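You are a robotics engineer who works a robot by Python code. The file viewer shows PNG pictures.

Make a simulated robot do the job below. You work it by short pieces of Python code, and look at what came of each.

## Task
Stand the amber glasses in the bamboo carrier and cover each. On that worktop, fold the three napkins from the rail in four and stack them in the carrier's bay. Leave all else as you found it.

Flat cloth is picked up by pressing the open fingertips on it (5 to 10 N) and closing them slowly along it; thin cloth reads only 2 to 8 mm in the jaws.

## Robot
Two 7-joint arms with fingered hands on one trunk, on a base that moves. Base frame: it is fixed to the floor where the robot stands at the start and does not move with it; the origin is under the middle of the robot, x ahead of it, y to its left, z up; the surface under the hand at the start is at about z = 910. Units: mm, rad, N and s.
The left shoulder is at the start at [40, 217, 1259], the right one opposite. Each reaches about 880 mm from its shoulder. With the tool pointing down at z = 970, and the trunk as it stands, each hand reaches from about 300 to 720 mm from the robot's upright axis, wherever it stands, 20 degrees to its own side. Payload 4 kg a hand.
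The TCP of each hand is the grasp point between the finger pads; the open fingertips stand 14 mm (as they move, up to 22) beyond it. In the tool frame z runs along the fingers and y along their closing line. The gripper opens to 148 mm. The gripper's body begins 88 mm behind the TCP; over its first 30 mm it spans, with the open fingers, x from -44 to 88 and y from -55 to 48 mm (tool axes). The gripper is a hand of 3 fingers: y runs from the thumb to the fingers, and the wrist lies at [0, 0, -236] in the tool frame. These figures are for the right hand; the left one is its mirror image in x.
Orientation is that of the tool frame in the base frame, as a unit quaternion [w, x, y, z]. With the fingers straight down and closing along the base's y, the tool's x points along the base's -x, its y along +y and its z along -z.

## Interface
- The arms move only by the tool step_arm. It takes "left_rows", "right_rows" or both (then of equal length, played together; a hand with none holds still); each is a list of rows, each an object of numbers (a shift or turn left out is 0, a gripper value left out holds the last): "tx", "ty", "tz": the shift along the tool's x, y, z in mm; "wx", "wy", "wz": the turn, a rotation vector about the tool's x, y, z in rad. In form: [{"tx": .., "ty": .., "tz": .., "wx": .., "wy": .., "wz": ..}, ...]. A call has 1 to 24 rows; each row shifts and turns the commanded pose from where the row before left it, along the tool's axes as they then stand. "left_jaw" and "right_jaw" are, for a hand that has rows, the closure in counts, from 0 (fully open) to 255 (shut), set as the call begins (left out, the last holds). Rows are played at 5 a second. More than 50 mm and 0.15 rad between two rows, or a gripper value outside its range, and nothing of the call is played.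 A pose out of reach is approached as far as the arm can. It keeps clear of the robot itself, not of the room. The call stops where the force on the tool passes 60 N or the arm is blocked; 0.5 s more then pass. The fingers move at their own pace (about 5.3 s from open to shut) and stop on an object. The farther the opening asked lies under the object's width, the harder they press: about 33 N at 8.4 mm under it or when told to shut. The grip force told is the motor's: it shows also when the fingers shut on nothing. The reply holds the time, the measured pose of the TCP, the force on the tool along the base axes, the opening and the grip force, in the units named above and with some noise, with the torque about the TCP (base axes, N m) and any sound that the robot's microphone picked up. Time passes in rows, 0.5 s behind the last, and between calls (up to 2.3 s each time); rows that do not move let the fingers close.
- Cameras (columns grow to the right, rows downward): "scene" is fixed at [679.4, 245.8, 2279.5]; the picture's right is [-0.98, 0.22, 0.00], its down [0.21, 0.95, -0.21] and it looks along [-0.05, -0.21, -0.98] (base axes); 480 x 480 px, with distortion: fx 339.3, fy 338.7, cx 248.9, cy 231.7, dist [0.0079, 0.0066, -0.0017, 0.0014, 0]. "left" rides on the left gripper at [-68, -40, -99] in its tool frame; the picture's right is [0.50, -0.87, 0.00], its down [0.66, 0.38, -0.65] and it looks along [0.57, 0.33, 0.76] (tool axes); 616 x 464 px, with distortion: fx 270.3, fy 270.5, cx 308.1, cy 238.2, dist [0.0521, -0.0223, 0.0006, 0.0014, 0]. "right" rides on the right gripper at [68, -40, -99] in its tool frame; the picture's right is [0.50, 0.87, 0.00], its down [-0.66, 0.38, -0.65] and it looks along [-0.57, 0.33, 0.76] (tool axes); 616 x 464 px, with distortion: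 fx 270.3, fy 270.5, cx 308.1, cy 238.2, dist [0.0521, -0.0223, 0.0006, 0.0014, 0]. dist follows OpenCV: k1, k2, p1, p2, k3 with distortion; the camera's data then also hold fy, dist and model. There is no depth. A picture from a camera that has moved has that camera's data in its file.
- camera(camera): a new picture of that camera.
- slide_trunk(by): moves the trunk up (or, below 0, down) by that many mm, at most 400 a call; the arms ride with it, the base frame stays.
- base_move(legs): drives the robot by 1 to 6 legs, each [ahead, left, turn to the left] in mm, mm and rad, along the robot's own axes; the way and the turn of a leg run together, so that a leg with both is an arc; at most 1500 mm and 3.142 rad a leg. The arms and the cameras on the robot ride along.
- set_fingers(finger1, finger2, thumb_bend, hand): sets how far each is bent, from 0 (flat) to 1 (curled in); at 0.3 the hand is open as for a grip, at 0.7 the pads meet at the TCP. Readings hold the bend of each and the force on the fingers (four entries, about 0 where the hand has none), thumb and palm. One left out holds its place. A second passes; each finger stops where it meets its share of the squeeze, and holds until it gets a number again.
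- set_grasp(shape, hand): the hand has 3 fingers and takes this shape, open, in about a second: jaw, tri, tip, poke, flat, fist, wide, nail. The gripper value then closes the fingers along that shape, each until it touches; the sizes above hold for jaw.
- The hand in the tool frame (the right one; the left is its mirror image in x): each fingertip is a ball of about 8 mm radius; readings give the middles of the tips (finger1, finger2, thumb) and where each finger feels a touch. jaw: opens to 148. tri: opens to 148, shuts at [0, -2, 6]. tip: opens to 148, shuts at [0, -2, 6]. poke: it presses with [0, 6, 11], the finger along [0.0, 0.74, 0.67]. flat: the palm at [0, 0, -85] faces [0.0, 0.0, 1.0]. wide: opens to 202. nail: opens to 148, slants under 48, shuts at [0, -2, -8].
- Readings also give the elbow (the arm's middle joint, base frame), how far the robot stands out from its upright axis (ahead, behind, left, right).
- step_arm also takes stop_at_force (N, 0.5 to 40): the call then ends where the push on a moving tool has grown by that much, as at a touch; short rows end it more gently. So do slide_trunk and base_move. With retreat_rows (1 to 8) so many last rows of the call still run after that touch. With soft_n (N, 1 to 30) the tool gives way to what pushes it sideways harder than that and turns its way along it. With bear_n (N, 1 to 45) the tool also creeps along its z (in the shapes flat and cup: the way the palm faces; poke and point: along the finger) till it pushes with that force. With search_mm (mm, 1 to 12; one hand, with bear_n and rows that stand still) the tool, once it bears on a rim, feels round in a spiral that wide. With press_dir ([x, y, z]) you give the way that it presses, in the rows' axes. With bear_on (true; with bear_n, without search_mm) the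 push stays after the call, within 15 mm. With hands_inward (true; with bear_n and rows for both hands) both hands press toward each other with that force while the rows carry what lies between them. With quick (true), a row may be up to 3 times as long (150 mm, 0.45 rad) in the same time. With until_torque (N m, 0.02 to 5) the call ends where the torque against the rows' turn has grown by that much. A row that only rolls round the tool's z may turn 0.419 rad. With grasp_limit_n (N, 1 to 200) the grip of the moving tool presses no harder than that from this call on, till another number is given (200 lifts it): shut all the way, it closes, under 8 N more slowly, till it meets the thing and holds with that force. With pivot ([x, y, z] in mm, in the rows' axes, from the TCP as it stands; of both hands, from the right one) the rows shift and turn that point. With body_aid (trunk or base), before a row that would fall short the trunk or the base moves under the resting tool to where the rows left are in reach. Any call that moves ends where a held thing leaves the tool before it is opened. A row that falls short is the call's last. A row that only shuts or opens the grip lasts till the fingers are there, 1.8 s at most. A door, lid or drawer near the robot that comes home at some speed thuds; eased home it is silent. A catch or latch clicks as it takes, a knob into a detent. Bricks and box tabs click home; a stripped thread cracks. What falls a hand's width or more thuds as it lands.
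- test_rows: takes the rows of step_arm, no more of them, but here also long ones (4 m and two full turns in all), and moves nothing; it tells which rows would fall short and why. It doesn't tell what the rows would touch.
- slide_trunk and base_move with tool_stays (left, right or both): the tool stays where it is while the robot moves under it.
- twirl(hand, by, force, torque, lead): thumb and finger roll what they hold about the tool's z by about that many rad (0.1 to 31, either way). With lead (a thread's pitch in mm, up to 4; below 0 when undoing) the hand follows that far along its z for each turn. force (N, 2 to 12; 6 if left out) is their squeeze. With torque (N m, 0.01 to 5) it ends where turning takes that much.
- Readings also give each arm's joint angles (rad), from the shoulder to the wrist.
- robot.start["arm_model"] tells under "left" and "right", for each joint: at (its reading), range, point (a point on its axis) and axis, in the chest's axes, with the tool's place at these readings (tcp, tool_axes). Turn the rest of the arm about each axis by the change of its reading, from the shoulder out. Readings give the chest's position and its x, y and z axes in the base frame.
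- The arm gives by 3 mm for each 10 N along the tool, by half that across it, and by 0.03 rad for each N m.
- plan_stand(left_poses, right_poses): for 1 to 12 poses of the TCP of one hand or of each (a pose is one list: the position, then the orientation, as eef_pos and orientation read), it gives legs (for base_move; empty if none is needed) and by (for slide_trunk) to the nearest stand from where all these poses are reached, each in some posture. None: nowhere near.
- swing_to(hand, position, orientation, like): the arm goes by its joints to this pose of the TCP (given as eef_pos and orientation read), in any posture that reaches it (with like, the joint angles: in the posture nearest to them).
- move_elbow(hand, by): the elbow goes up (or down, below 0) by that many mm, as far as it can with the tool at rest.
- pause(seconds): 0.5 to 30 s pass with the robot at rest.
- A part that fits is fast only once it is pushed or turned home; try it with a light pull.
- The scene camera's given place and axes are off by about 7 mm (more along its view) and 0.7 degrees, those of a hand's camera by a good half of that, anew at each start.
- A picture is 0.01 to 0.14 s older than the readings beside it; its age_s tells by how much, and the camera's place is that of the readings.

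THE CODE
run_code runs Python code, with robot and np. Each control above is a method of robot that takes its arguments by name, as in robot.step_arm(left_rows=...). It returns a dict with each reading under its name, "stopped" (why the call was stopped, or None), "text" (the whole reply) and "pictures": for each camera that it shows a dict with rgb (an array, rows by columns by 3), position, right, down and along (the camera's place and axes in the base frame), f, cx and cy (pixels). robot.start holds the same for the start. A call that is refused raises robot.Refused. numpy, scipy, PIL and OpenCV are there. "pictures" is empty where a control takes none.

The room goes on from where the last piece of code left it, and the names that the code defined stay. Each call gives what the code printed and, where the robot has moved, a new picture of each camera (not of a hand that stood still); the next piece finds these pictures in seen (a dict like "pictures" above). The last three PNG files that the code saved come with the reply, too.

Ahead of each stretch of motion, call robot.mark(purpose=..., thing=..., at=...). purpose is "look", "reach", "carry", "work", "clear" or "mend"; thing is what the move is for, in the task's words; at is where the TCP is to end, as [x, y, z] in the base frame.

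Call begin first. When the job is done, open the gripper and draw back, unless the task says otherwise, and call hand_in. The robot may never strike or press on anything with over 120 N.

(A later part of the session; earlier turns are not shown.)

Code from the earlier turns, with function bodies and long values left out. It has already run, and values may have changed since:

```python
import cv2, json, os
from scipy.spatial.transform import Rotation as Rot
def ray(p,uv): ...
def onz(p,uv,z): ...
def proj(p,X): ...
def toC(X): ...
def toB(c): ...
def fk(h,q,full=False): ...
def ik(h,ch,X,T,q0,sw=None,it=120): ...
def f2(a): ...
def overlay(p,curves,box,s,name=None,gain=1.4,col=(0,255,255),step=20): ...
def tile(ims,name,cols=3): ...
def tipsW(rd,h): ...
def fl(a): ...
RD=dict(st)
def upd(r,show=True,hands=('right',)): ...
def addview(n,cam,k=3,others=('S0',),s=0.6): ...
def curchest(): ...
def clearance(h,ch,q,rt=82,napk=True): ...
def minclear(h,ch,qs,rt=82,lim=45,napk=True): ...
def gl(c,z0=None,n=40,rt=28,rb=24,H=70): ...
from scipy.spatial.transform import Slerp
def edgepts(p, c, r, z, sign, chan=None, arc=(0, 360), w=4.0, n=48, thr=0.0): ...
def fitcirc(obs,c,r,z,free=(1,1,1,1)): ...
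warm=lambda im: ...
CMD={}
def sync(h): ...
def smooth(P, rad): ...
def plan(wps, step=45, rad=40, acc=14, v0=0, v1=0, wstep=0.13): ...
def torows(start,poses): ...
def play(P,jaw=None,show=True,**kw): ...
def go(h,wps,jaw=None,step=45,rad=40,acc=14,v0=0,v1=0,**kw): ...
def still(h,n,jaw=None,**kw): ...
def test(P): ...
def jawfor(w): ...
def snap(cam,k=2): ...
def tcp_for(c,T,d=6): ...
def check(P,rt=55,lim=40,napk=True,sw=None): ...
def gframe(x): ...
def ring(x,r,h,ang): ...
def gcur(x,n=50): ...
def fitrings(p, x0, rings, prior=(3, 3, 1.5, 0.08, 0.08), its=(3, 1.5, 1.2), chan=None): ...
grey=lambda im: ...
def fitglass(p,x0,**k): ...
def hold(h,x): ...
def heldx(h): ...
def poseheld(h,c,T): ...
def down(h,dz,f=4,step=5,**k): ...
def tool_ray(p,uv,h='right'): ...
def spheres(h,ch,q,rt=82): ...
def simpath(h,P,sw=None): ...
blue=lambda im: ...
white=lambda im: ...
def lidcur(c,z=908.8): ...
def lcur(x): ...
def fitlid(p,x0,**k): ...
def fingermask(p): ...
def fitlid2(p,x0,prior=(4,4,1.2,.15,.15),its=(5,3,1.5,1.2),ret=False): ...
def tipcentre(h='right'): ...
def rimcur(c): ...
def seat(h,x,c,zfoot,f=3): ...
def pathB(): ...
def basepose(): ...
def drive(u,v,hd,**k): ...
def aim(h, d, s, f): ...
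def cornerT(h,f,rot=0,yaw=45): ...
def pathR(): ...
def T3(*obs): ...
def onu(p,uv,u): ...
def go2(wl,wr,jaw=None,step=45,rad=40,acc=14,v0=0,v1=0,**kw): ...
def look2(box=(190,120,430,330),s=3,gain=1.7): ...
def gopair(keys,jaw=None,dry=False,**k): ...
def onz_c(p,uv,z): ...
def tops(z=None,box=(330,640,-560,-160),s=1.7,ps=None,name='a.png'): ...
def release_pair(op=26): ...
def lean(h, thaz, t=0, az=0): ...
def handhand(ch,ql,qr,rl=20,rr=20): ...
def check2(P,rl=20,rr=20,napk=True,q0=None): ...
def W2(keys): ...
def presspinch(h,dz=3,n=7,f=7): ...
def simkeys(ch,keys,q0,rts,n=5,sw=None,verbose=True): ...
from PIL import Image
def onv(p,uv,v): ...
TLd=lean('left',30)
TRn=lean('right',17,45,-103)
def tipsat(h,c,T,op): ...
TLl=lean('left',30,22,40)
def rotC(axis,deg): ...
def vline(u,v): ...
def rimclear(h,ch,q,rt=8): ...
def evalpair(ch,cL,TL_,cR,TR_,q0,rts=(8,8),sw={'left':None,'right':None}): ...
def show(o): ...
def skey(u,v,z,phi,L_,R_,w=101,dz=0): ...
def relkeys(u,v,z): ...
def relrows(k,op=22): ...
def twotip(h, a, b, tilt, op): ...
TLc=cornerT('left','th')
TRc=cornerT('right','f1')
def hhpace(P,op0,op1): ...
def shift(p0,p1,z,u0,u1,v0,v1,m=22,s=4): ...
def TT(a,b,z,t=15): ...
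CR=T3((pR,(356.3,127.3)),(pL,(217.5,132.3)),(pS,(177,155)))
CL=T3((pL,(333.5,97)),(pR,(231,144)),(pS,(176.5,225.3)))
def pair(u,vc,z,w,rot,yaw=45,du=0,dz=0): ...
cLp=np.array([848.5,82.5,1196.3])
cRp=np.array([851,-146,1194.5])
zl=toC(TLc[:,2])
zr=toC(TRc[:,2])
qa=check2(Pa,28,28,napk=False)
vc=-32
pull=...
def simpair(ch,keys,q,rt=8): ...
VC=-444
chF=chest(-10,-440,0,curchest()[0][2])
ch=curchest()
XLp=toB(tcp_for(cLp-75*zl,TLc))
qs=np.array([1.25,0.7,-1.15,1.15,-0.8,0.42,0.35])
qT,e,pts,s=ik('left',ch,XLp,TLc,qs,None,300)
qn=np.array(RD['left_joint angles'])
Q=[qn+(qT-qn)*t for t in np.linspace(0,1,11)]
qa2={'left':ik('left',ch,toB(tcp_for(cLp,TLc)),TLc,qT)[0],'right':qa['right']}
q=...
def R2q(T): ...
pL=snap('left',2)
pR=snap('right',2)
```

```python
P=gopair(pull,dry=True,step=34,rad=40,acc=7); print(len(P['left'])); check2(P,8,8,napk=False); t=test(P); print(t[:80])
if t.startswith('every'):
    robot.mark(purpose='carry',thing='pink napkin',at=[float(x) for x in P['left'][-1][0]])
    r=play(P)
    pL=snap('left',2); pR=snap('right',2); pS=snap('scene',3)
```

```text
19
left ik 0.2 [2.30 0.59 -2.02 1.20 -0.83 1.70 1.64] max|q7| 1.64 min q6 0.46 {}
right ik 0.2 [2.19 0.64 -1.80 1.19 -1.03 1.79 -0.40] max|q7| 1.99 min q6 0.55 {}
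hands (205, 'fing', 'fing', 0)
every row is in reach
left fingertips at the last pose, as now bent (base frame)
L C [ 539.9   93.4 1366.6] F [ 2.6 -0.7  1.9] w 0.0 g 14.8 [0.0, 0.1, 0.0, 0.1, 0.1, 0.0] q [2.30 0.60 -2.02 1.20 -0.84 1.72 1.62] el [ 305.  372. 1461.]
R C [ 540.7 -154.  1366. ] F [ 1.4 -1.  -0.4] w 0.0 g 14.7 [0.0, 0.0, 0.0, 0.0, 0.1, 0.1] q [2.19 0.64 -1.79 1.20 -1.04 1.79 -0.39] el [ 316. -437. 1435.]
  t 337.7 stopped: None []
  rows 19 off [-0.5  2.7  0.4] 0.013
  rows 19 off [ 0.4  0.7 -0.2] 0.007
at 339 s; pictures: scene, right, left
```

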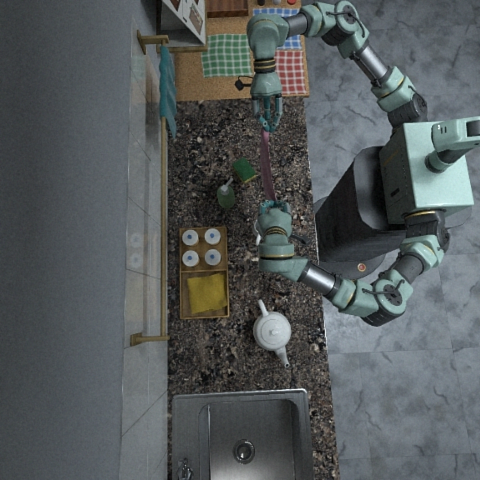

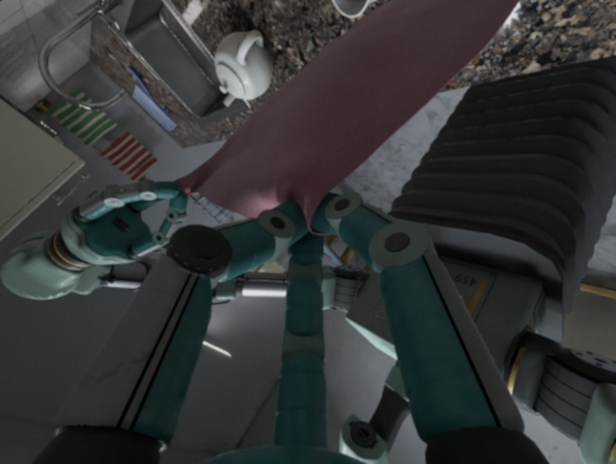

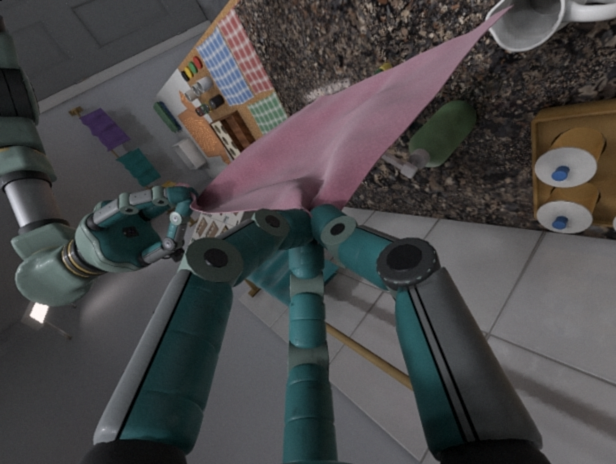

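```python
print([onu(pL,(510,7),u) for u in (525,540)], toC(pL['position']))
robot.mark(purpose='carry',thing='pink napkin',at=[float(x) for x in toB([511,-321,1366])])
r=drive(-10,-440,0)
VC=-444
P=gopair([(455,VC,1315,239,95,44),(385,VC,1225,241,95,43)],dry=True,step=32,rad=40,acc=7); check2(P,8,8,napk=False); t=test(P); print(t[:60])
if t.startswith('every') and not r['stopped']:
    r=play(P)
    pL=snap('left',3); pR=snap('right',3); pS=snap('scene',4)
    Image.fromarray(overlay(pS,[],(255,70,345,180),8,gain=1.5,step=10)).save('c.png')
```

```text
[array([ 525. ,   86. , 1107.8]), array([ 540. ,   55.7, 1021.9])] [ 472.   193.3 1411.2]
L C [ 510.2 -306.9 1367.3] F [ 1.9 -0.7  1.9] w 0.0 g 14.7 [0.1, 0.0, 0.0, 0.0, 0.1, 0.0] q [2.30 0.59 -2.02 1.19 -0.84 1.72 1.62] el [ 277.  -26. 1461.]
R C [ 509.9 -553.7 1366.1] F [-0.1 -0.4 -0.5] w 0.0 g 14.9 [0.0, 0.1, 0.1, 0.0, 0.0, 0.1] q [2.19 0.64 -1.79 1.20 -1.04 1.79 -0.39] el [ 284. -835. 1435.]
  t 341.9 stopped: None []
base [  -9.8 -423.    -0.5]
left ik 0.0 [2.33 0.89 -2.10 2.03 -0.84 1.06 2.09] max|q7| 2.09 min q6 1.06 {}
right ik 0.0 [2.12 1.02 -1.82 1.99 -1.06 1.31 -0.01] max|q7| 0.4 min q6 1.31 {}
hands (215, 'fing', 'fing', 0)
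every row is in reach
left fingertips at the last pose, as n
L C [ 385.2 -318.3 1229.2] F [ 2.3 -0.9  1.5] w 0.0 g 14.4 [0.0, 0.0, 0.0, 0.1, 0.0, 0.1] q [2.33 0.90 -2.10 2.04 -0.85 1.06 2.10] el [ 222.   62. 1420.]
R C [ 385.4 -566.9 1229. ] F [ 0.7 -0.6 -0.4] w 0.0 g 14.8 [0.1, 0.1, 0.0, 0.1, 0.0, 0.0] q [2.12 1.02 -1.81 2.00 -1.06 1.30 0.00] el [ 214. -937. 1366.]
  t 345.0 stopped: None []
  rows 11 off [-0.2  1.1 -0.2] 0.005
  rows 11 off [ 0.   1.7 -0.4] 0.002
at 346 s; pictures: scene, right, left, c.png
```

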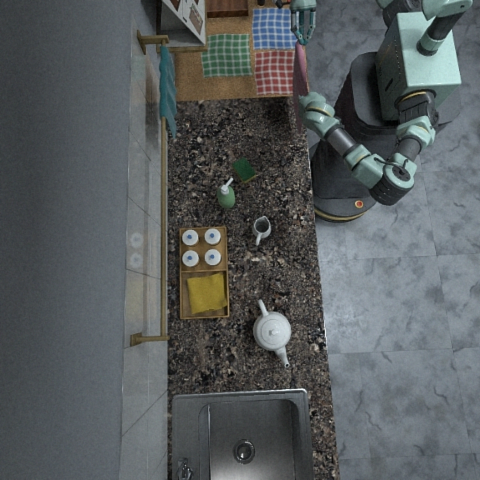

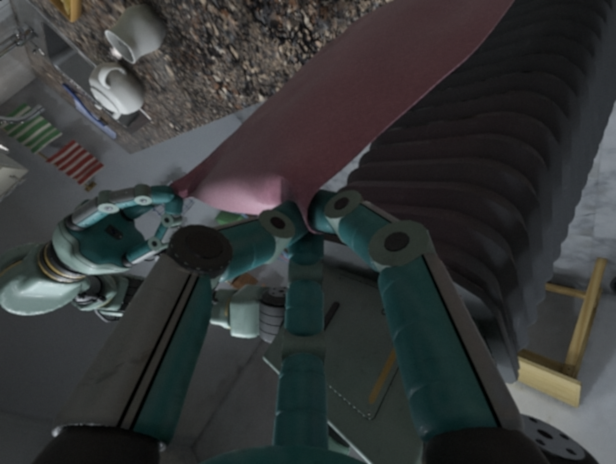

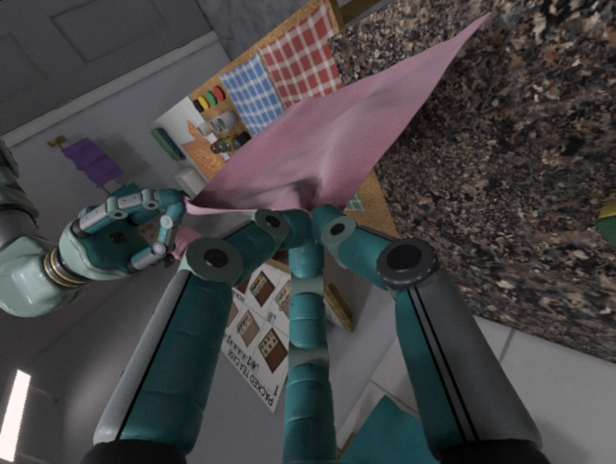

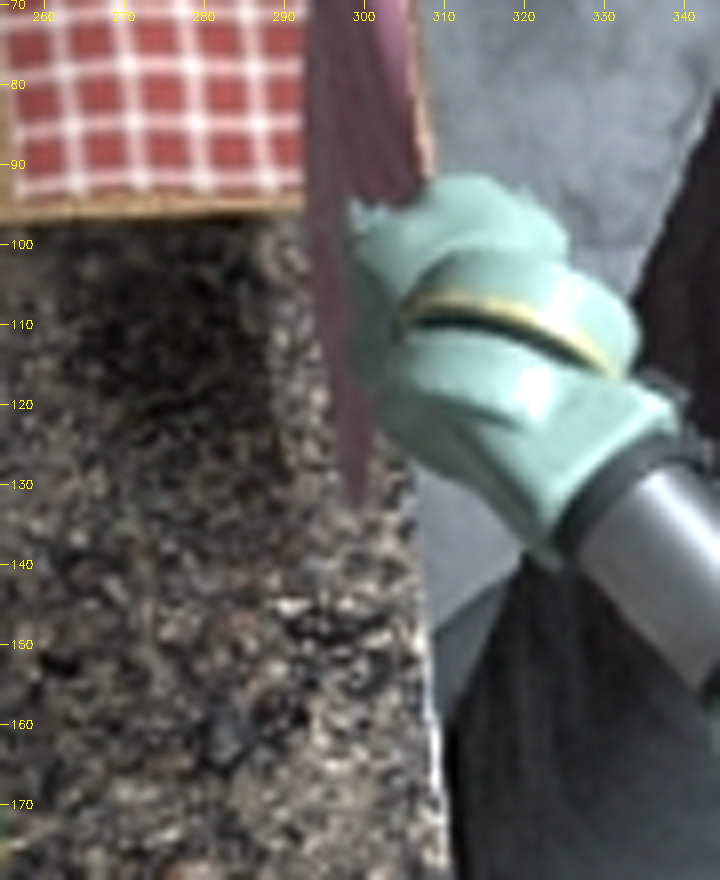

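```python
LL=T3((pL,(491,13.5)),(pS,(299,133.5)))
print(toC(pL['position']),toC(pR['position']))
Image.fromarray(overlay(pL,[],(170,0,510,230),4,gain=1.5,step=20)).save('c.png')
for uv in [(303,101),(325,96),(380,73),(440,45)]: print(uv,toC(onz(pL,uv,LL[2])))
print('end of slab',[toC(onz(pL,uv,908.6)) for uv in [(330,40),(345,85),(378,175),(393,230)]], [toC(onz(pS,uv,908.6)) for uv in [(260,97.5),(285,96.5)]])
print([onu(pR,uv,385) for uv in [(505,5),(470,50),(400,118),(325,185)]])
```

```text
[ 374.2 -336.   960.7] [4.1 4.1]
[ 316.3 -220.5 1276.9] [ 456.9 -664.4 1265. ]
(303, 101) [ 387.6 -599.   960.7]
(325, 96) [ 391.  -548.5  960.7]
(380, 73) [ 386.8 -449.   960.7]
(440, 45) [ 381.4 -376.5  960.7]
end of slab [array([ 335. , -551.3,  908.6]), array([ 397.6, -552.6,  908.6]), array([ 565.6, -549.9,  908.6]), array([ 711.1, -562.7,  908.6])] [array([ 529.1, -552.9,  908.6]), array([ 415.7, -552.7,  908.6])]
[array([ 385. , -599.2, 1070.8]), array([ 385. , -595.5, 1107.6]), array([ 385. , -580.4, 1153.9]), array([ 385. , -561.2, 1199.8])]
at 346 s; pictures: c.png
```

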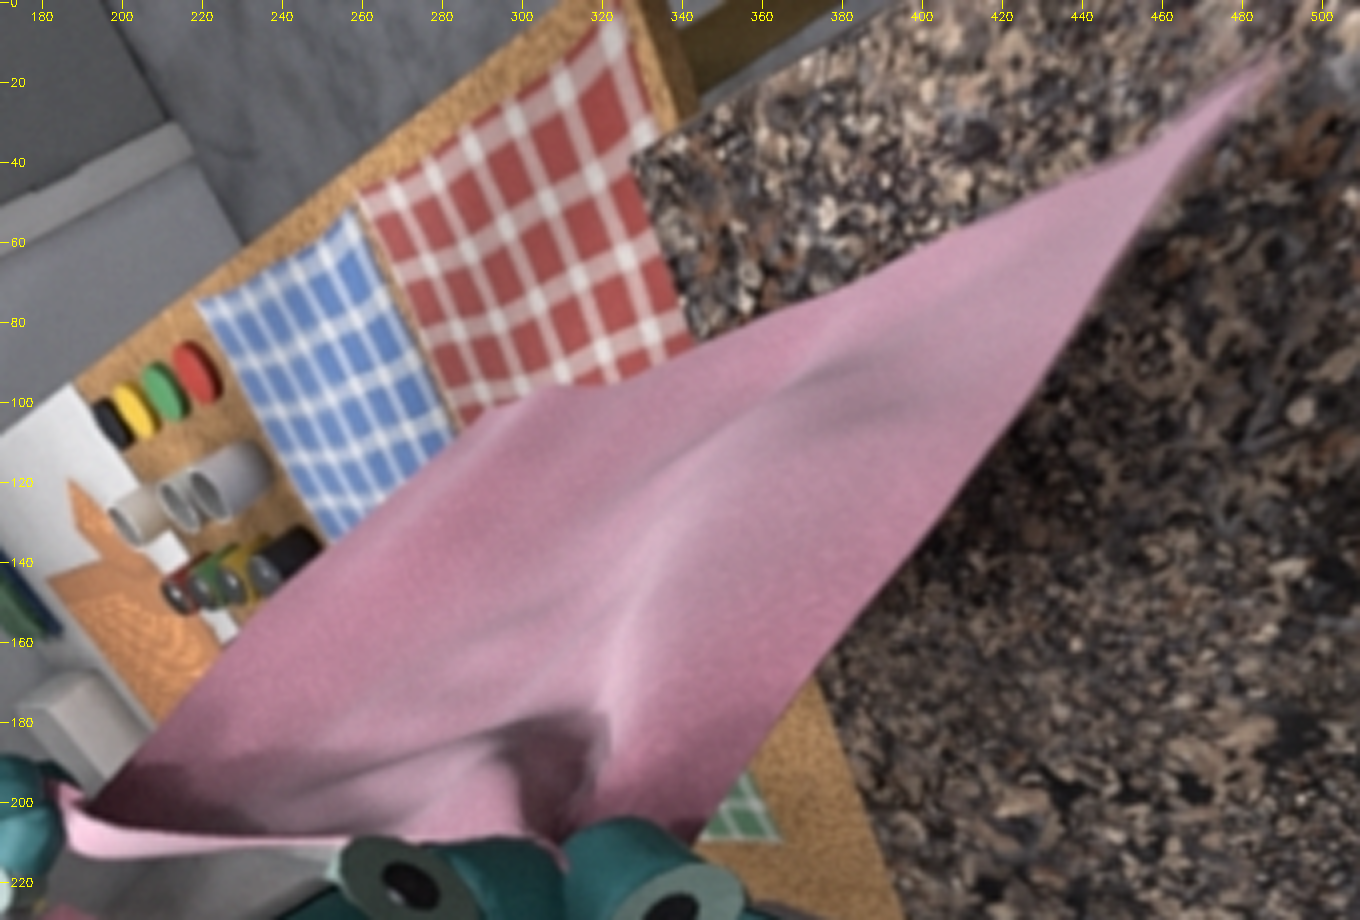

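```python
def pinkmask(p):
    im=cv2.GaussianBlur(p['rgb'].astype(np.float32),(0,0),1.0); R_,G_,B_=im[...,0],im[...,1],im[...,2]
    return (R_>G_*1.2)&(B_>G_*1.03)
def curve3(pa,ca,pb,cb):
    def dens(c):
        c=np.array(c,float); s=np.r_[0,np.cumsum(np.linalg.norm(np.diff(c,axis=0),axis=1))]; t=np.linspace(0,s[-1],400); return np.c_[np.interp(t,s,c[:,0]),np.interp(t,s,c[:,1])]
    B=dens(cb); oa=np.array(pa['position'],float); ob=np.array(pb['position'],float); db=ray(pb,B); db/=np.linalg.norm(db,axis=1)[:,None]
    for uv in ca:
        da=ray(pa,uv); da=da/np.linalg.norm(da); n=np.cross(da,db); d=np.abs(n@(ob-oa))/np.linalg.norm(n,axis=1); i=d.argmin()
        t=np.linalg.lstsq(np.c_[da,-db[i]],ob-oa,rcond=None)[0]; print(uv,B[i].round(),toC(oa+da*t[0]),round(d[i],1))
Image.fromarray(overlay(pR,[],(160,0,540,250),3.5,gain=1.7,step=20)).save('c.png')
mR=pinkmask(pR); mL=pinkmask(pL)
def edges(m,rows,x0,x1):
    a=[];b=[]
    for y in rows:
        xs=np.where(m[y,x0:x1])[0]+x0
        if len(xs): a.append((xs.min()-.5,y)); b.append((xs.max()+.5,y))
    return a,b
aR,bR=edges(mR,range(2,186,12),160,540); print(aR,bR)
print('right edge'); curve3(pR,bR,pL,[(193,200),(210,180),(228,158),(250,137),(270,120),(285,107),(306,96)])
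print('left edge'); curve3(pR,aR,pL,[(345,208),(360,186),(380,160),(400,135),(420,107),(440,79),(460,52),(491,13.5)])
```

```text
[(np.float64(417.5), 2), (np.float64(403.5), 14), (np.float64(375.5), 26), (np.float64(361.5), 38), (np.float64(337.5), 50), (np.float64(313.5), 62), (np.float64(312.5), 74), (np.float64(293.5), 86), (np.float64(296.5), 98), (np.float64(284.5), 110), (np.float64(246.5), 122), (np.float64(235.5), 134), (np.float64(221.5), 146), (np.float64(207.5), 158), (np.float64(192.5), 170), (np.float64(173.5), 182)] [(np.float64(513.5), 2), (np.float64(504.5), 14), (np.float64(495.5), 26), (np.float64(486.5), 38), (np.float64(476.5), 50), (np.float64(464.5), 62), (np.float64(450.5), 74), (np.float64(436.5), 86), (np.float64(423.5), 98), (np.float64(409.5), 110), (np.float64(395.5), 122), (np.float64(382.5), 134), (np.float64(364.5), 146), (np.float64(352.5), 158), (np.float64(339.5), 170), (np.float64(324.5), 182)]
right edge
(np.float64(513.5), 2) [255. 133.] [ 383.2 -601.5 1066.2] 0.0
(np.float64(504.5), 14) [249. 138.] [ 383.9 -601.2 1078.5] 0.0
(np.float64(495.5), 26) [243. 143.] [ 385.3 -601.5 1092. ] 0.0
(np.float64(486.5), 38) [237. 149.] [ 386.9 -602.1 1105.1] 0.0
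(np.float64(476.5), 50) [232. 154.] [ 387.9 -601.8 1116. ] 0.0
(np.float64(464.5), 62) [228. 158.] [ 388.6 -600.2 1125.3] 0.0
(np.float64(450.5), 74) [223. 164.] [ 390.7 -598.8 1136.4] 0.0
(np.float64(436.5), 86) [218. 170.] [ 392.8 -597.7 1147.3] 0.0
(np.float64(423.5), 98) [213. 176.] [ 395.5 -598.  1159. ] 0.0
(np.float64(409.5), 110) [209. 181.] [ 397.2 -596.8 1168.4] 0.0
(np.float64(395.5), 122) [205. 186.] [ 398.3 -595.1 1176.7] 0.0
(np.float64(382.5), 134) [201. 191.] [ 400.3 -594.9 1186. ] 0.0
(np.float64(364.5), 146) [199. 193.] [ 399.7 -589.1 1191.4] 0.0
(np.float64(352.5), 158) [194. 199.] [ 401.9 -590.  1200.6] 0.1
(np.float64(339.5), 170) [193. 200.] [ 399.2 -583.8 1204.2] 1.8
(np.float64(324.5), 182) [193. 200.] [ 395.1 -574.  1207.2] 3.8
left edge
(np.float64(417.5), 2) [491.  14.] [ 335.6 -414.3  814.2] 69.7
(np.float64(403.5), 14) [491.  14.] [ 336.  -403.7  835.6] 64.6
(np.float64(375.5), 26) [491.  14.] [ 347.5 -381.3  868.8] 44.3
(np.float64(361.5), 38) [491.  14.] [ 348.2 -370.9  891.3] 39.1
(np.float64(337.5), 50) [491.  14.] [ 357.2 -352.8  923.2] 23.0
(np.float64(313.5), 62) [491.  14.] [ 366.4 -335.6  956.1] 7.0
(np.float64(312.5), 74) [491.  14.] [ 356.5 -334.5  967.1] 15.4
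(np.float64(293.5), 86) [491.  14.] [ 361.6 -321.   995.7] 4.6
(np.float64(296.5), 98) [491.  14.] [ 348.2 -322.5 1003.4] 17.4
(np.float64(284.5), 110) [491.  14.] [ 347.3 -313.4 1025.7] 14.2
(np.float64(246.5), 122) [436.  85.] [ 376.  -319.5 1089. ] 0.0
(np.float64(235.5), 134) [427.  98.] [ 375.1 -315.1 1110.1] 0.0
(np.float64(221.5), 146) [409. 123.] [ 377.6 -313.9 1135.1] 0.1
(np.float64(207.5), 158) [388. 150.] [ 380.1 -313.5 1159.4] 0.0
(np.float64(192.5), 170) [363. 182.] [ 383.6 -314.8 1183.7] 0.1
(np.float64(173.5), 182) [345. 208.] [ 388.5 -308.8 1208.5] 6.4
at 346 s; pictures: c.png
```

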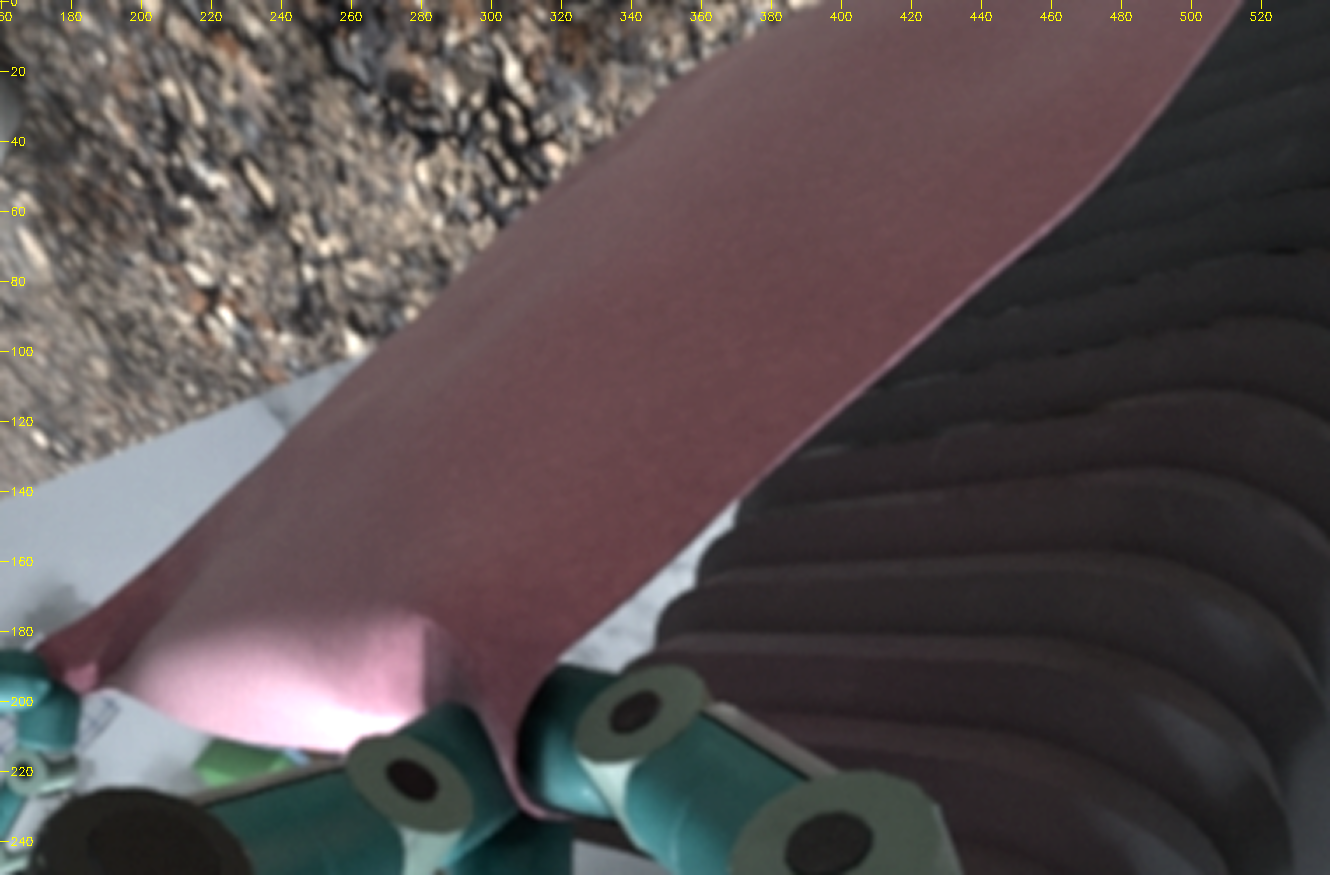

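```python
VC=-425
P=gopair([(370,VC,1176,241,95,42,0,6),(440,VC,1117,241,95,40,0,6),(517,VC,1049,242,92,40,0,4)],dry=True,step=24,rad=20,acc=6); check2(P,8,8,napk=False); t=test(P); print(t[:30])
if t.startswith('every'):
    robot.mark(purpose='work',thing='pink napkin',at=[float(x) for x in P['left'][-1][0]])
    r=play(P)
    pL=snap('left',3); pR=snap('right',3); pS=snap('scene',4)
    tops(z=910,box=(320,560,-620,-260),s=2.2)
```

```text
left ik 0.1 [1.86 0.72 -2.13 1.59 -0.90 0.97 1.72] max|q7| 2.1 min q6 0.96 {}
right ik 0.2 [1.72 0.76 -1.90 1.58 -1.13 1.09 -0.30] max|q7| 0.3 min q6 1.09 {}
hands (217, 'fing', 'fing', 0)
every row is in reach
left fin
L C [ 517.  -298.9 1055.5] F [ 1.8 -0.9  1.3] w 0.0 g 14.8 [0.0, 0.1, 0.1, 0.0, 0.0, 0.0] q [1.86 0.74 -2.12 1.62 -0.92 0.98 1.73] el [ 311.   19. 1327.]
R C [ 517.4 -548.1 1051.2] F [ 0.8 -0.5 -0.2] w 0.0 g 15.2 [0.0, 0.0, 0.0, 0.1, 0.0, 0.1] q [1.72 0.77 -1.89 1.61 -1.15 1.08 -0.27] el [ 307. -875. 1292.]
  t 349.1 stopped: None []
  rows 15 off [-0.2  1.3 -0.1] 0.007
  rows 15 off [ 0.3  1.8 -0.4] 0.005
at 349 s; pictures: scene, right, left, a.png
```

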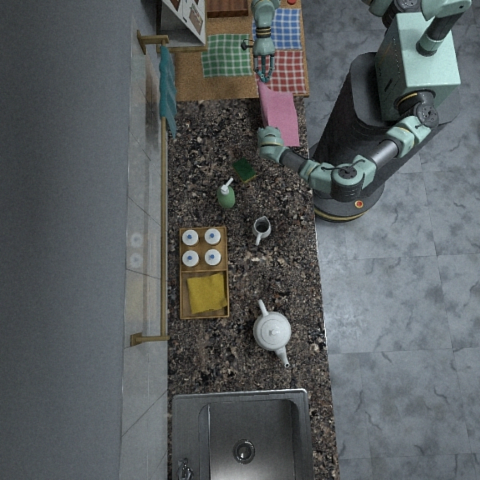

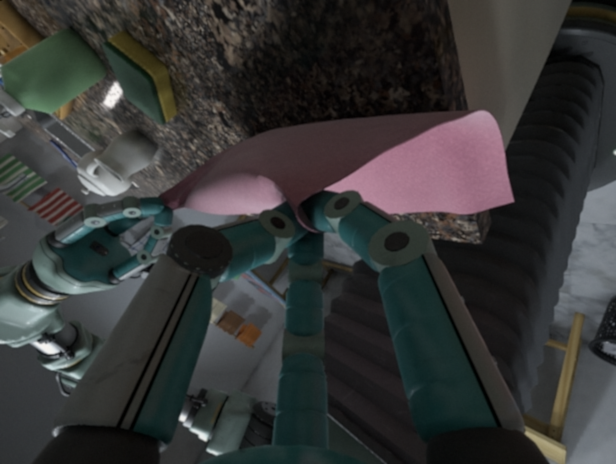

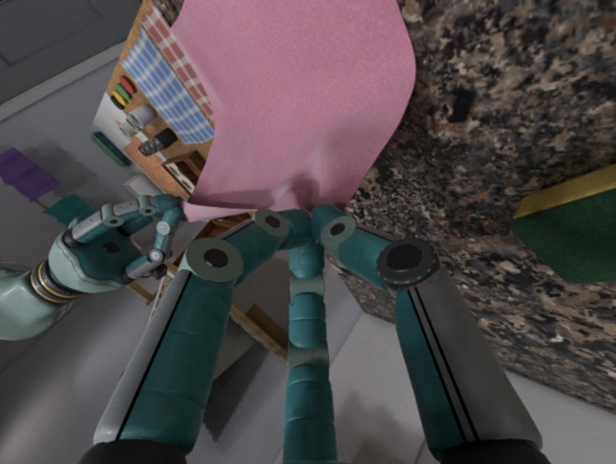

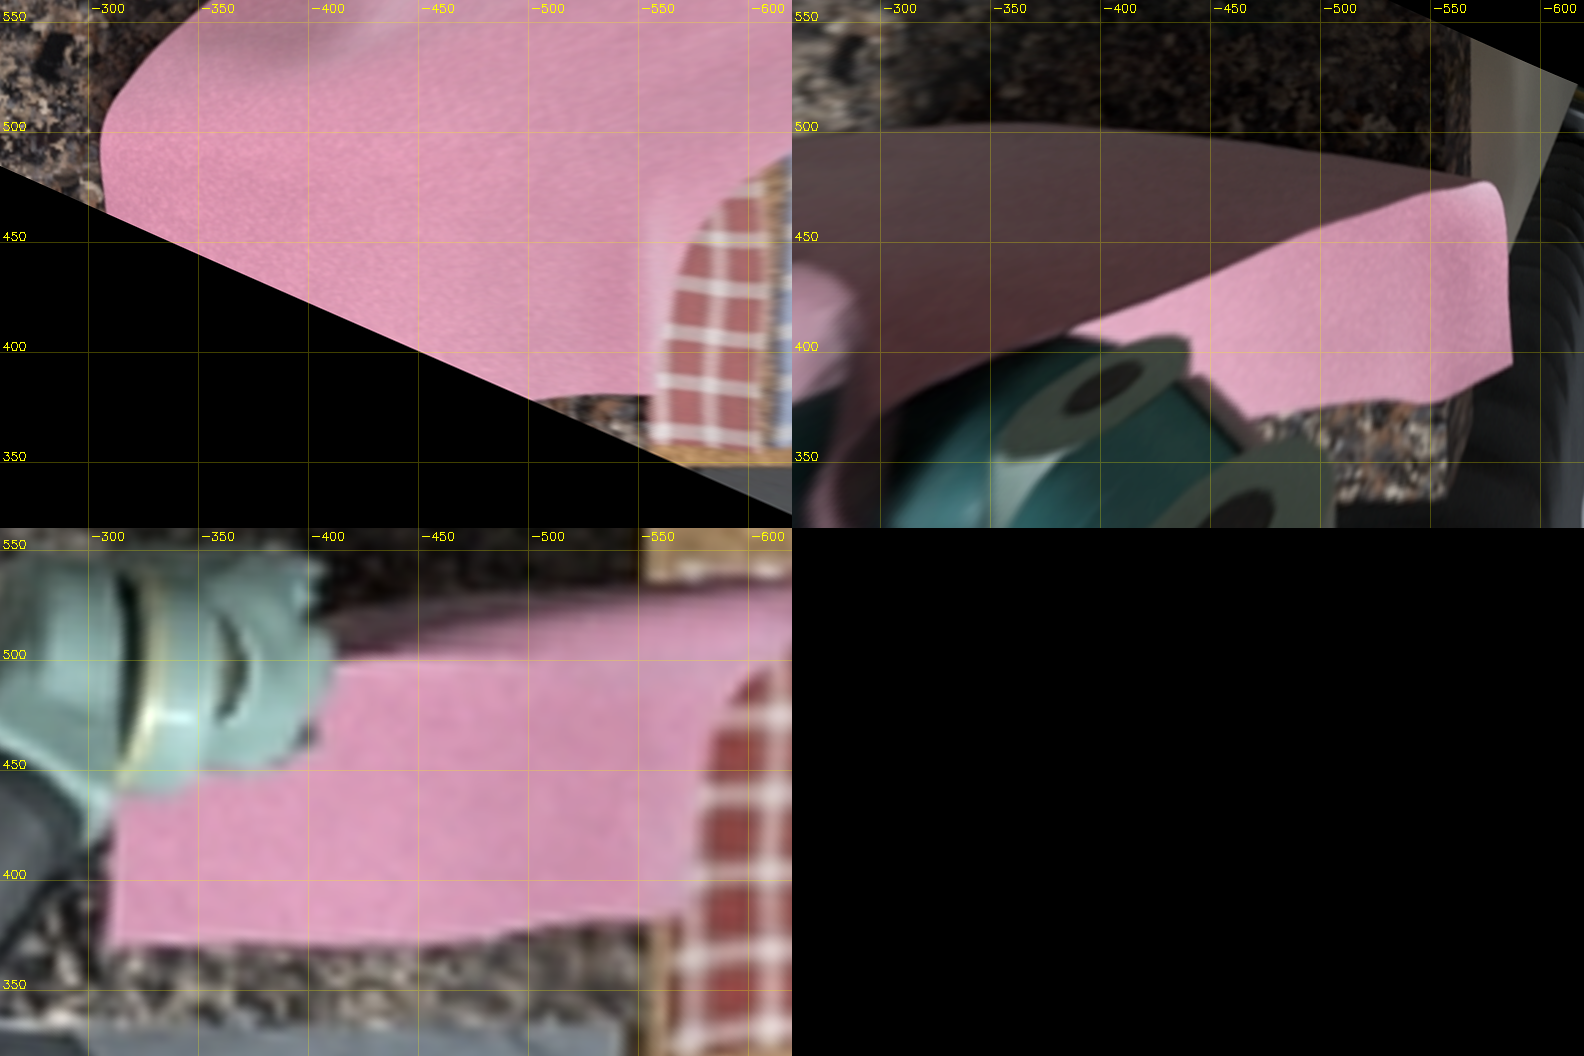

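```python
P=gopair([(468,-432,1021,242,92,40,-3,2),(414,-440,968,242,90,39,-8,0),(396,-442,937,242,90,38,-9,0)],dry=True,step=24,rad=25,acc=6); check2(P,8,8,napk=False)
r=play(P)
pL=snap('left',3); pR=snap('right',3); pS=snap('scene',4)
tops(z=912,box=(320,560,-620,-260),s=2.2)
```

```text
left ik 0.2 [1.85 0.73 -2.47 2.09 -1.21 0.29 2.29] max|q7| 2.29 min q6 0.29 {}
right ik 0.2 [1.60 0.95 -2.08 2.02 -1.43 0.68 0.05] max|q7| 0.29 min q6 0.68 {}
hands (218, 'fing', 'fing', 0)
L C [ 391.  -316.2  941.2] F [ 1.8 -1.5  1.7] w 0.0 g 14.7 [0.0, 0.0, 0.0, 0.1, 0.1, 0.0] q [1.66 0.86 -2.18 2.09 -1.54 0.54 2.41] el [ 289.   54. 1266.]
R C [ 400.  -565.1  941.3] F [ 0.5 -0.4 -0.1] w 0.0 g 15.3 [0.0, 0.1, 0.1, 0.1, 0.0, 0.0] q [1.62 0.94 -2.11 2.04 -1.43 0.65 0.08] el [ 263. -920. 1257.]
  t 352.0 stopped: None []
  rows 12 off [-0.5  1.1 -0.5] 0.006
  rows 12 off [-0.5  1.6 -0.4] 0.003
at 352 s; pictures: scene, right, left, a.png
```

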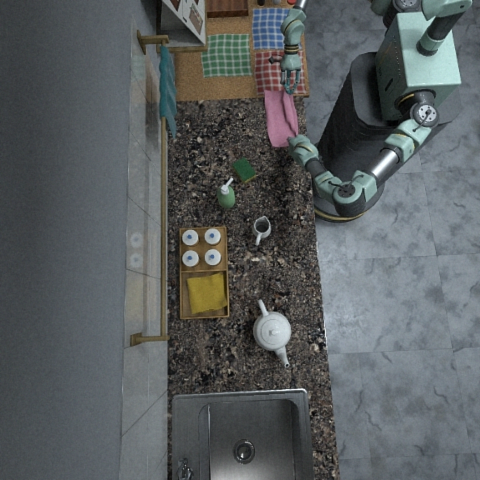

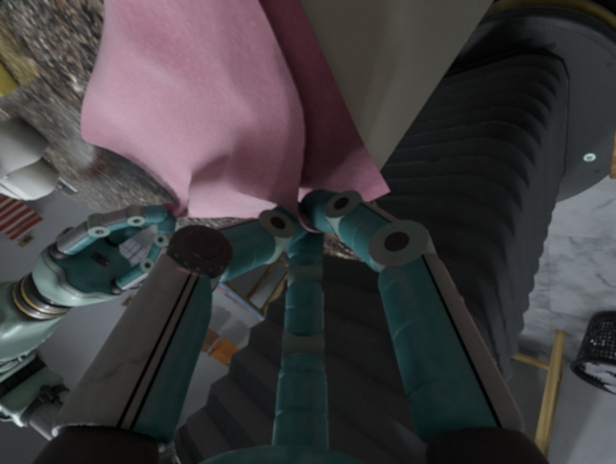

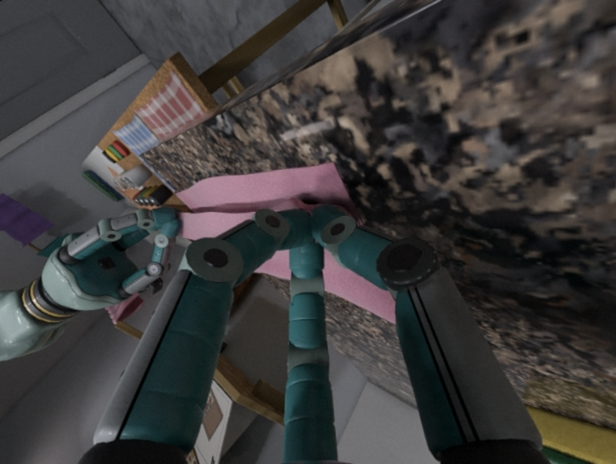

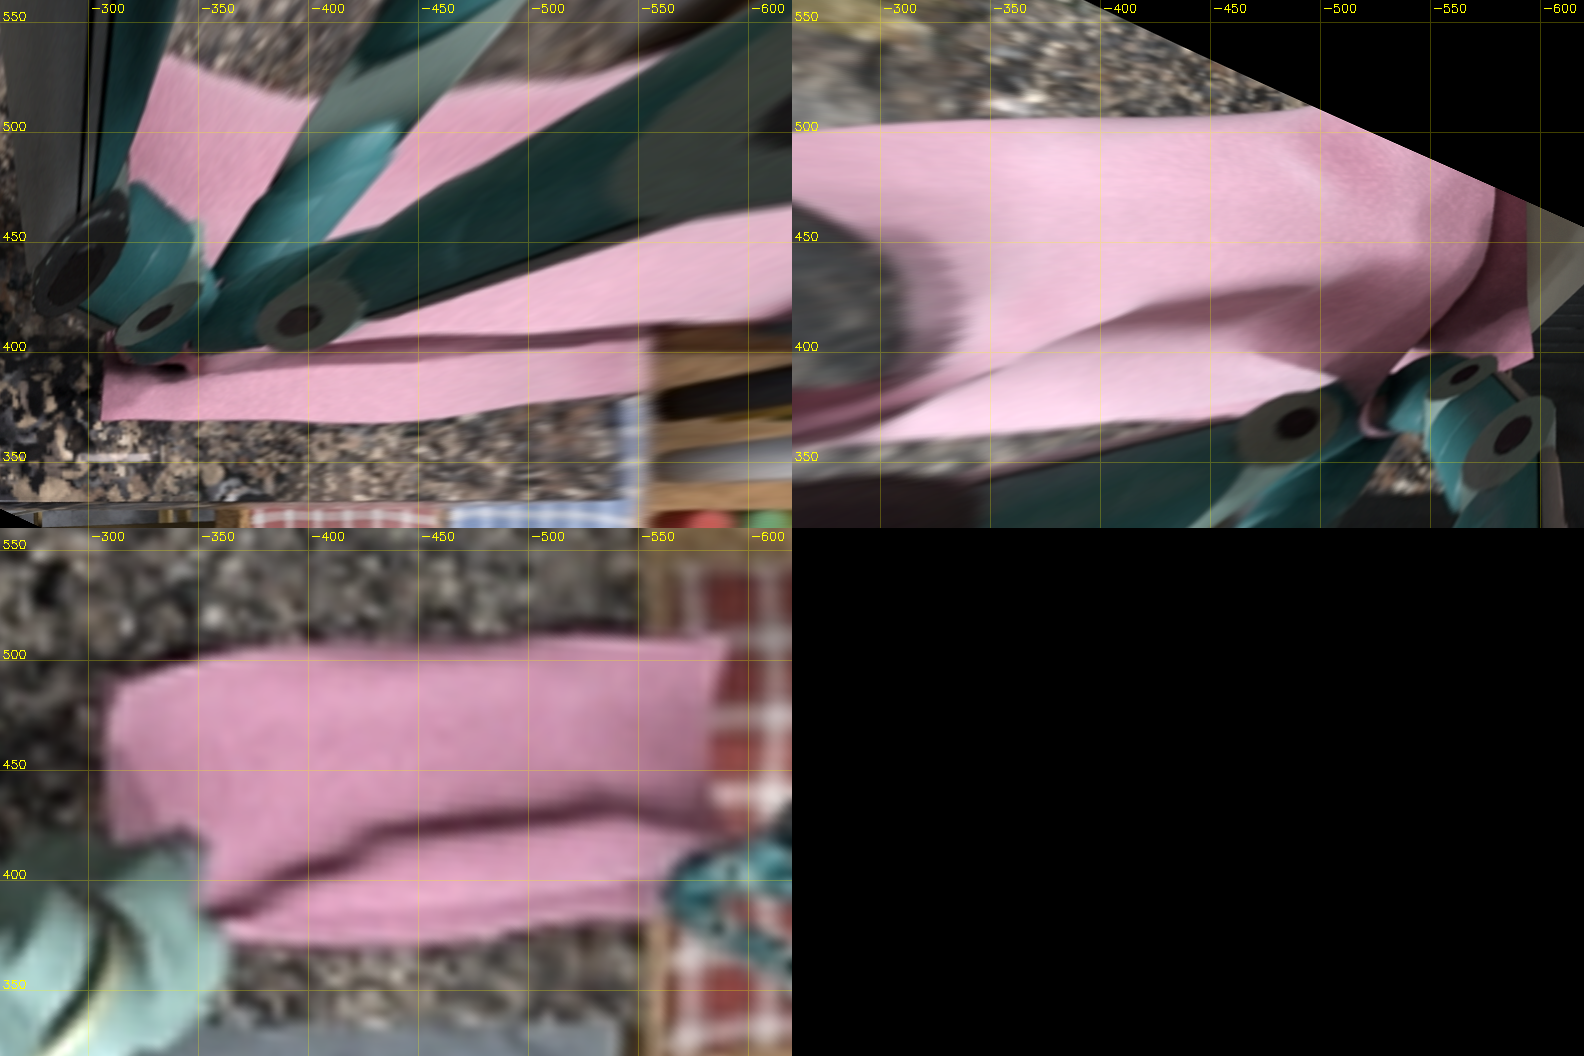

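```python
Image.fromarray(overlay(pR,[],(60,0,420,270),3.8,gain=1.3,step=20)).save('c.png')
Image.fromarray(overlay(pL,[],(140,140,420,330),4.8,gain=1.4,step=20)).save('d.png')
print(toC(pL['position']),toC(pR['position']))
```

```text
[ 318.4 -222.3  990.7] [ 467.7 -658.8  991.6]
at 352 s; pictures: c.png, d.png
```

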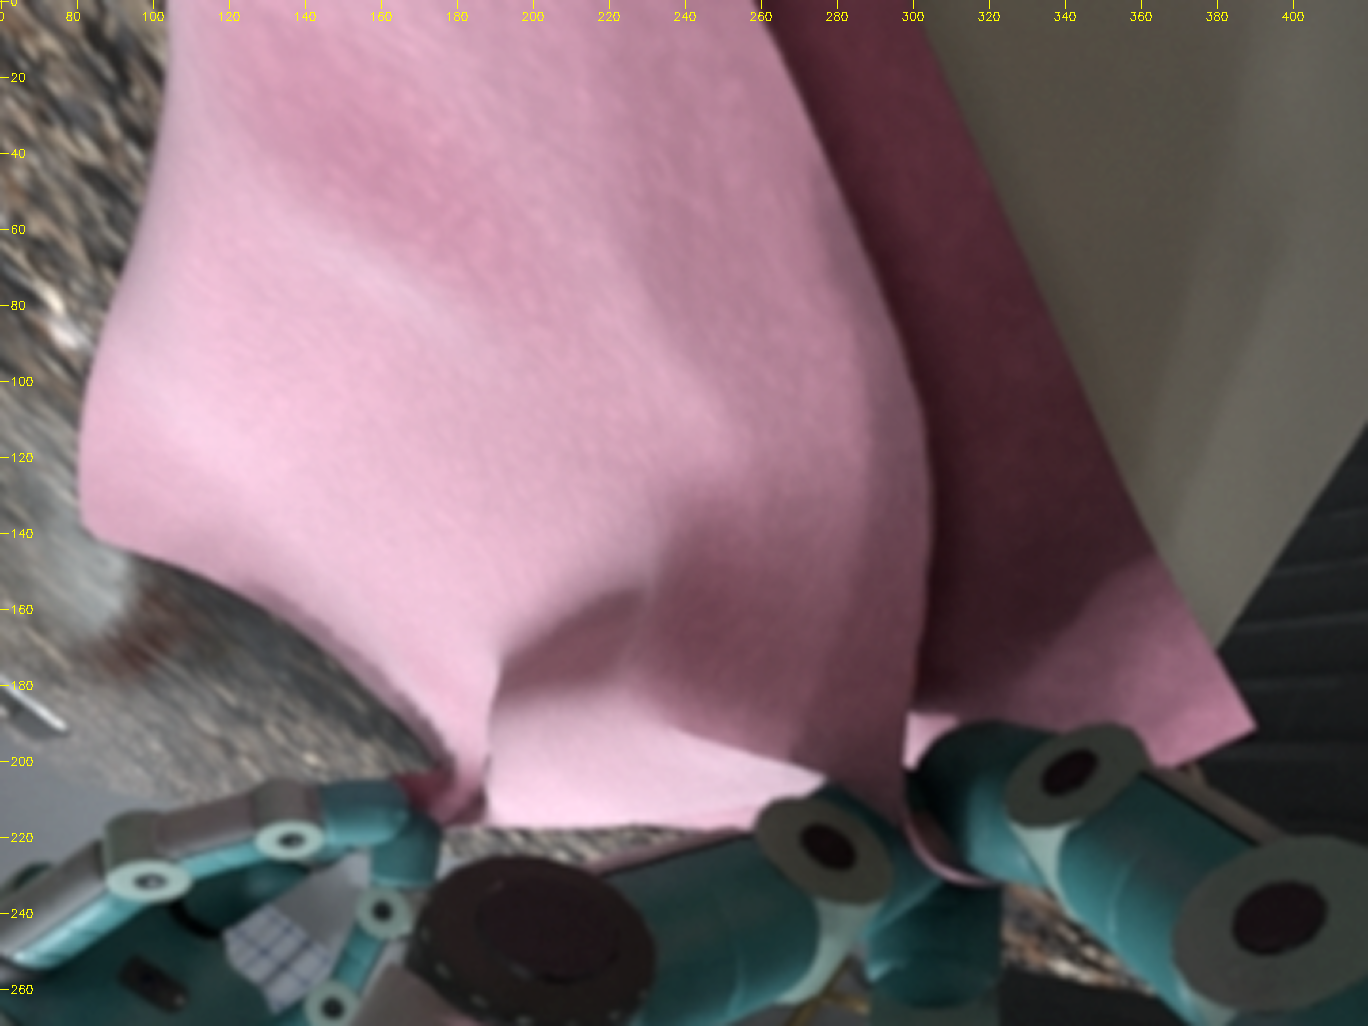

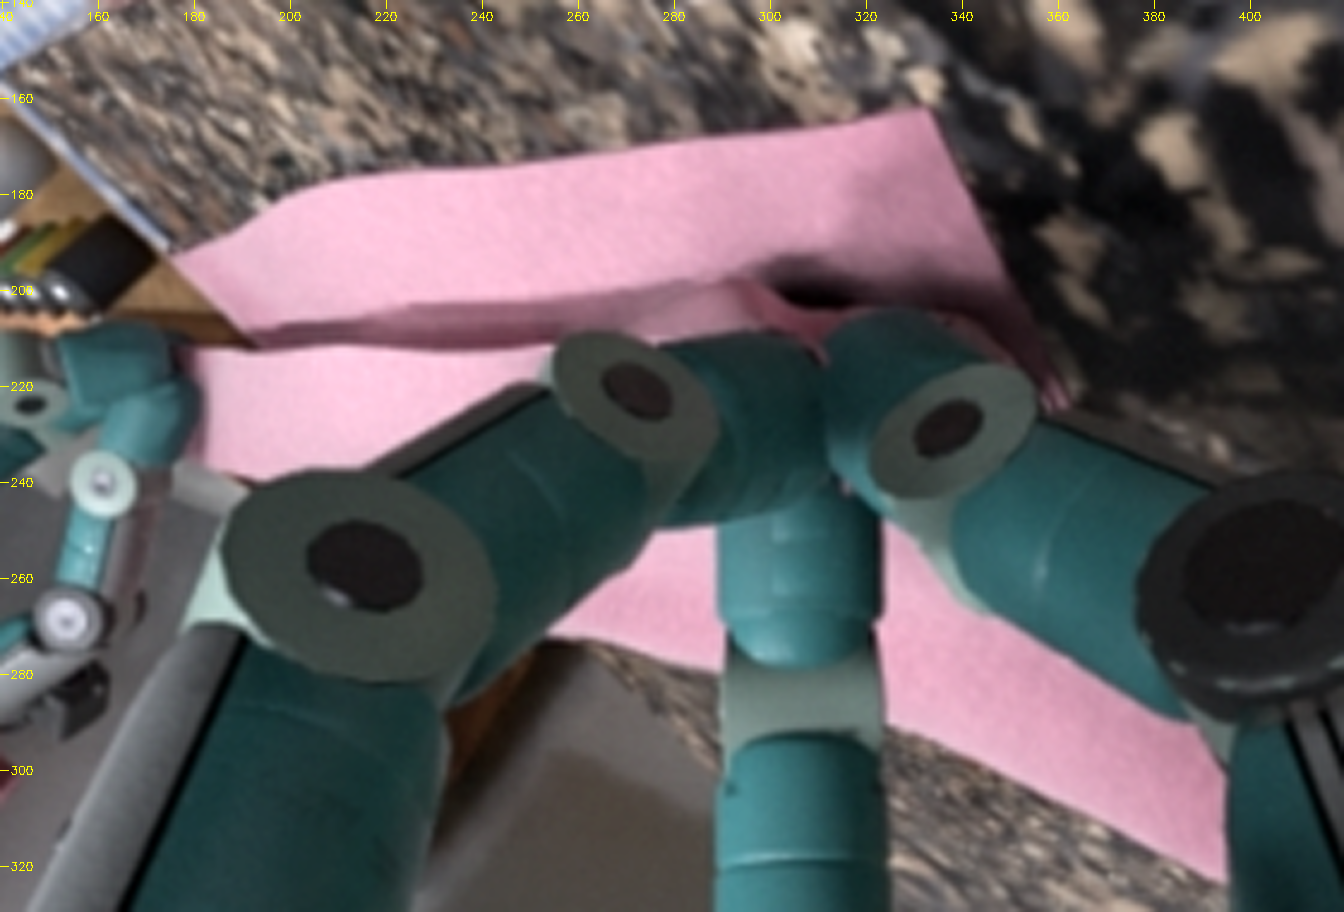

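```python
TL0=CMD['left'][1]; TR0=CMD['right'][1]; cL=np.array([391.5,-321,937.]); cR=np.array([400.5,-571,937.])
P0=W2([(cL,TL0,cR+[0,3,0],TR0),(cL,TL0,cR,TR0)])
sR=Slerp([0,1],Rot.from_matrix([TR0,TRn]))
keys=[(cL+[0,22,5],TL0,cR+[0,-20,2],TR0),(cL+[4,30,42],TL0,cR+[-2,-32,3],sR(.3).as_matrix()),([440,-410,1005],lean('left',58,17,90),[396,-606,938],sR(.8).as_matrix()),([490,-560,950],TLd,[395,-604,933],TRn)]
r=play(P0,show=False)
P=plan(W2(keys),step=40,rad=25,acc=10); P={h:[CMD[h]]*2+P[h] for h in P}; print(len(P['left']))
print(hhpace(P,{'left':0,'right':0},{'left':42,'right':62})); check2(P,29,39,napk=False); t=test(P); print(t[:60])
```

```text
17
[220, 218, 225, 249, 266, 258, 239, 215, 192, 171, 145, 111, 79, 49, 31, 24, 22]
left ik 0.1 [1.75 -0.28 -2.17 1.08 -1.43 1.30 1.36] max|q7| 2.41 min q6 0.54 {}
right ik 0.1 [1.53 1.14 -2.09 2.08 -1.38 0.48 0.10] max|q7| 0.1 min q6 0.48 {}
hands (22, 'fing', 'fing', 16)
every row is in reach
left fingertips at the last pose, as n
at 353 s; pictures: scene, right
```

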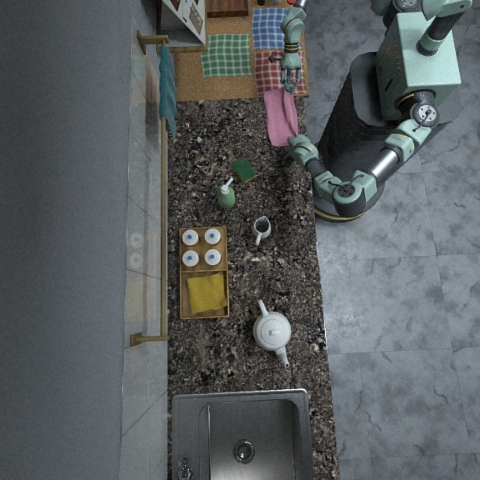

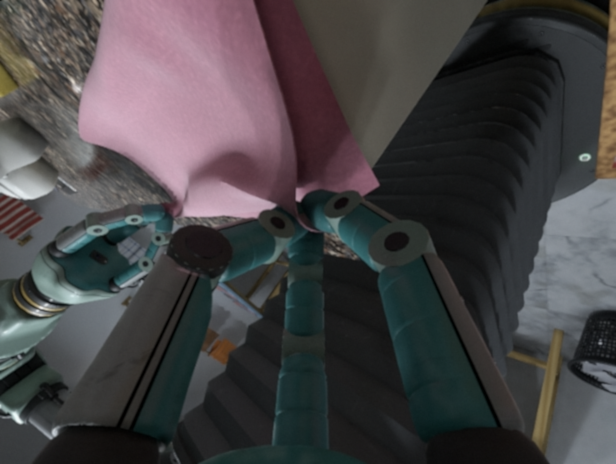

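```python
robot.mark(purpose='reach',thing='pink napkin',at=[float(x) for x in P['left'][-1][0]])
P={h:[CMD[h]]+P[h] for h in P}
r=play(P,jaw={'left':jawfor(42),'right':jawfor(62)})
if r['stopped']:
    P=plan(W2(keys[1:]),step=40,rad=25,acc=10); r=play(P,jaw={'left':jawfor(42),'right':jawfor(62)})
pL=snap('left',3); pR=snap('right',3); pS=snap('scene',4)
tops(z=912,box=(320,560,-620,-260),s=2.2)
```

```text
L C [ 490.3 -558.2  955.9] F [-0.  -0.4 -0.6] w 43.0 g 0.0 [0.0, 0.0, 0.0, 0.0, 0.1, 0.0] q [1.74 -0.25 -2.12 1.13 -1.51 1.33 1.39] el [ 375. -322. 1302.]
R C [ 394.  -607.2  937.3] F [ 0.5 -0.8 -0.7] w 63.7 g 0.0 [0.1, 0.1, 0.0, 0.0, 0.1, 0.0] q [1.55 1.14 -2.10 2.10 -1.44 0.47 0.17] el [ 201. -962. 1239.]
  t 358.2 stopped: None []
  rows 18 off [ 0.3  1.8 -0.1] 0.003
  rows 18 off [-0.1  0.9  0.1] 0.002
at 358 s; pictures: scene, right, left, a.png
```

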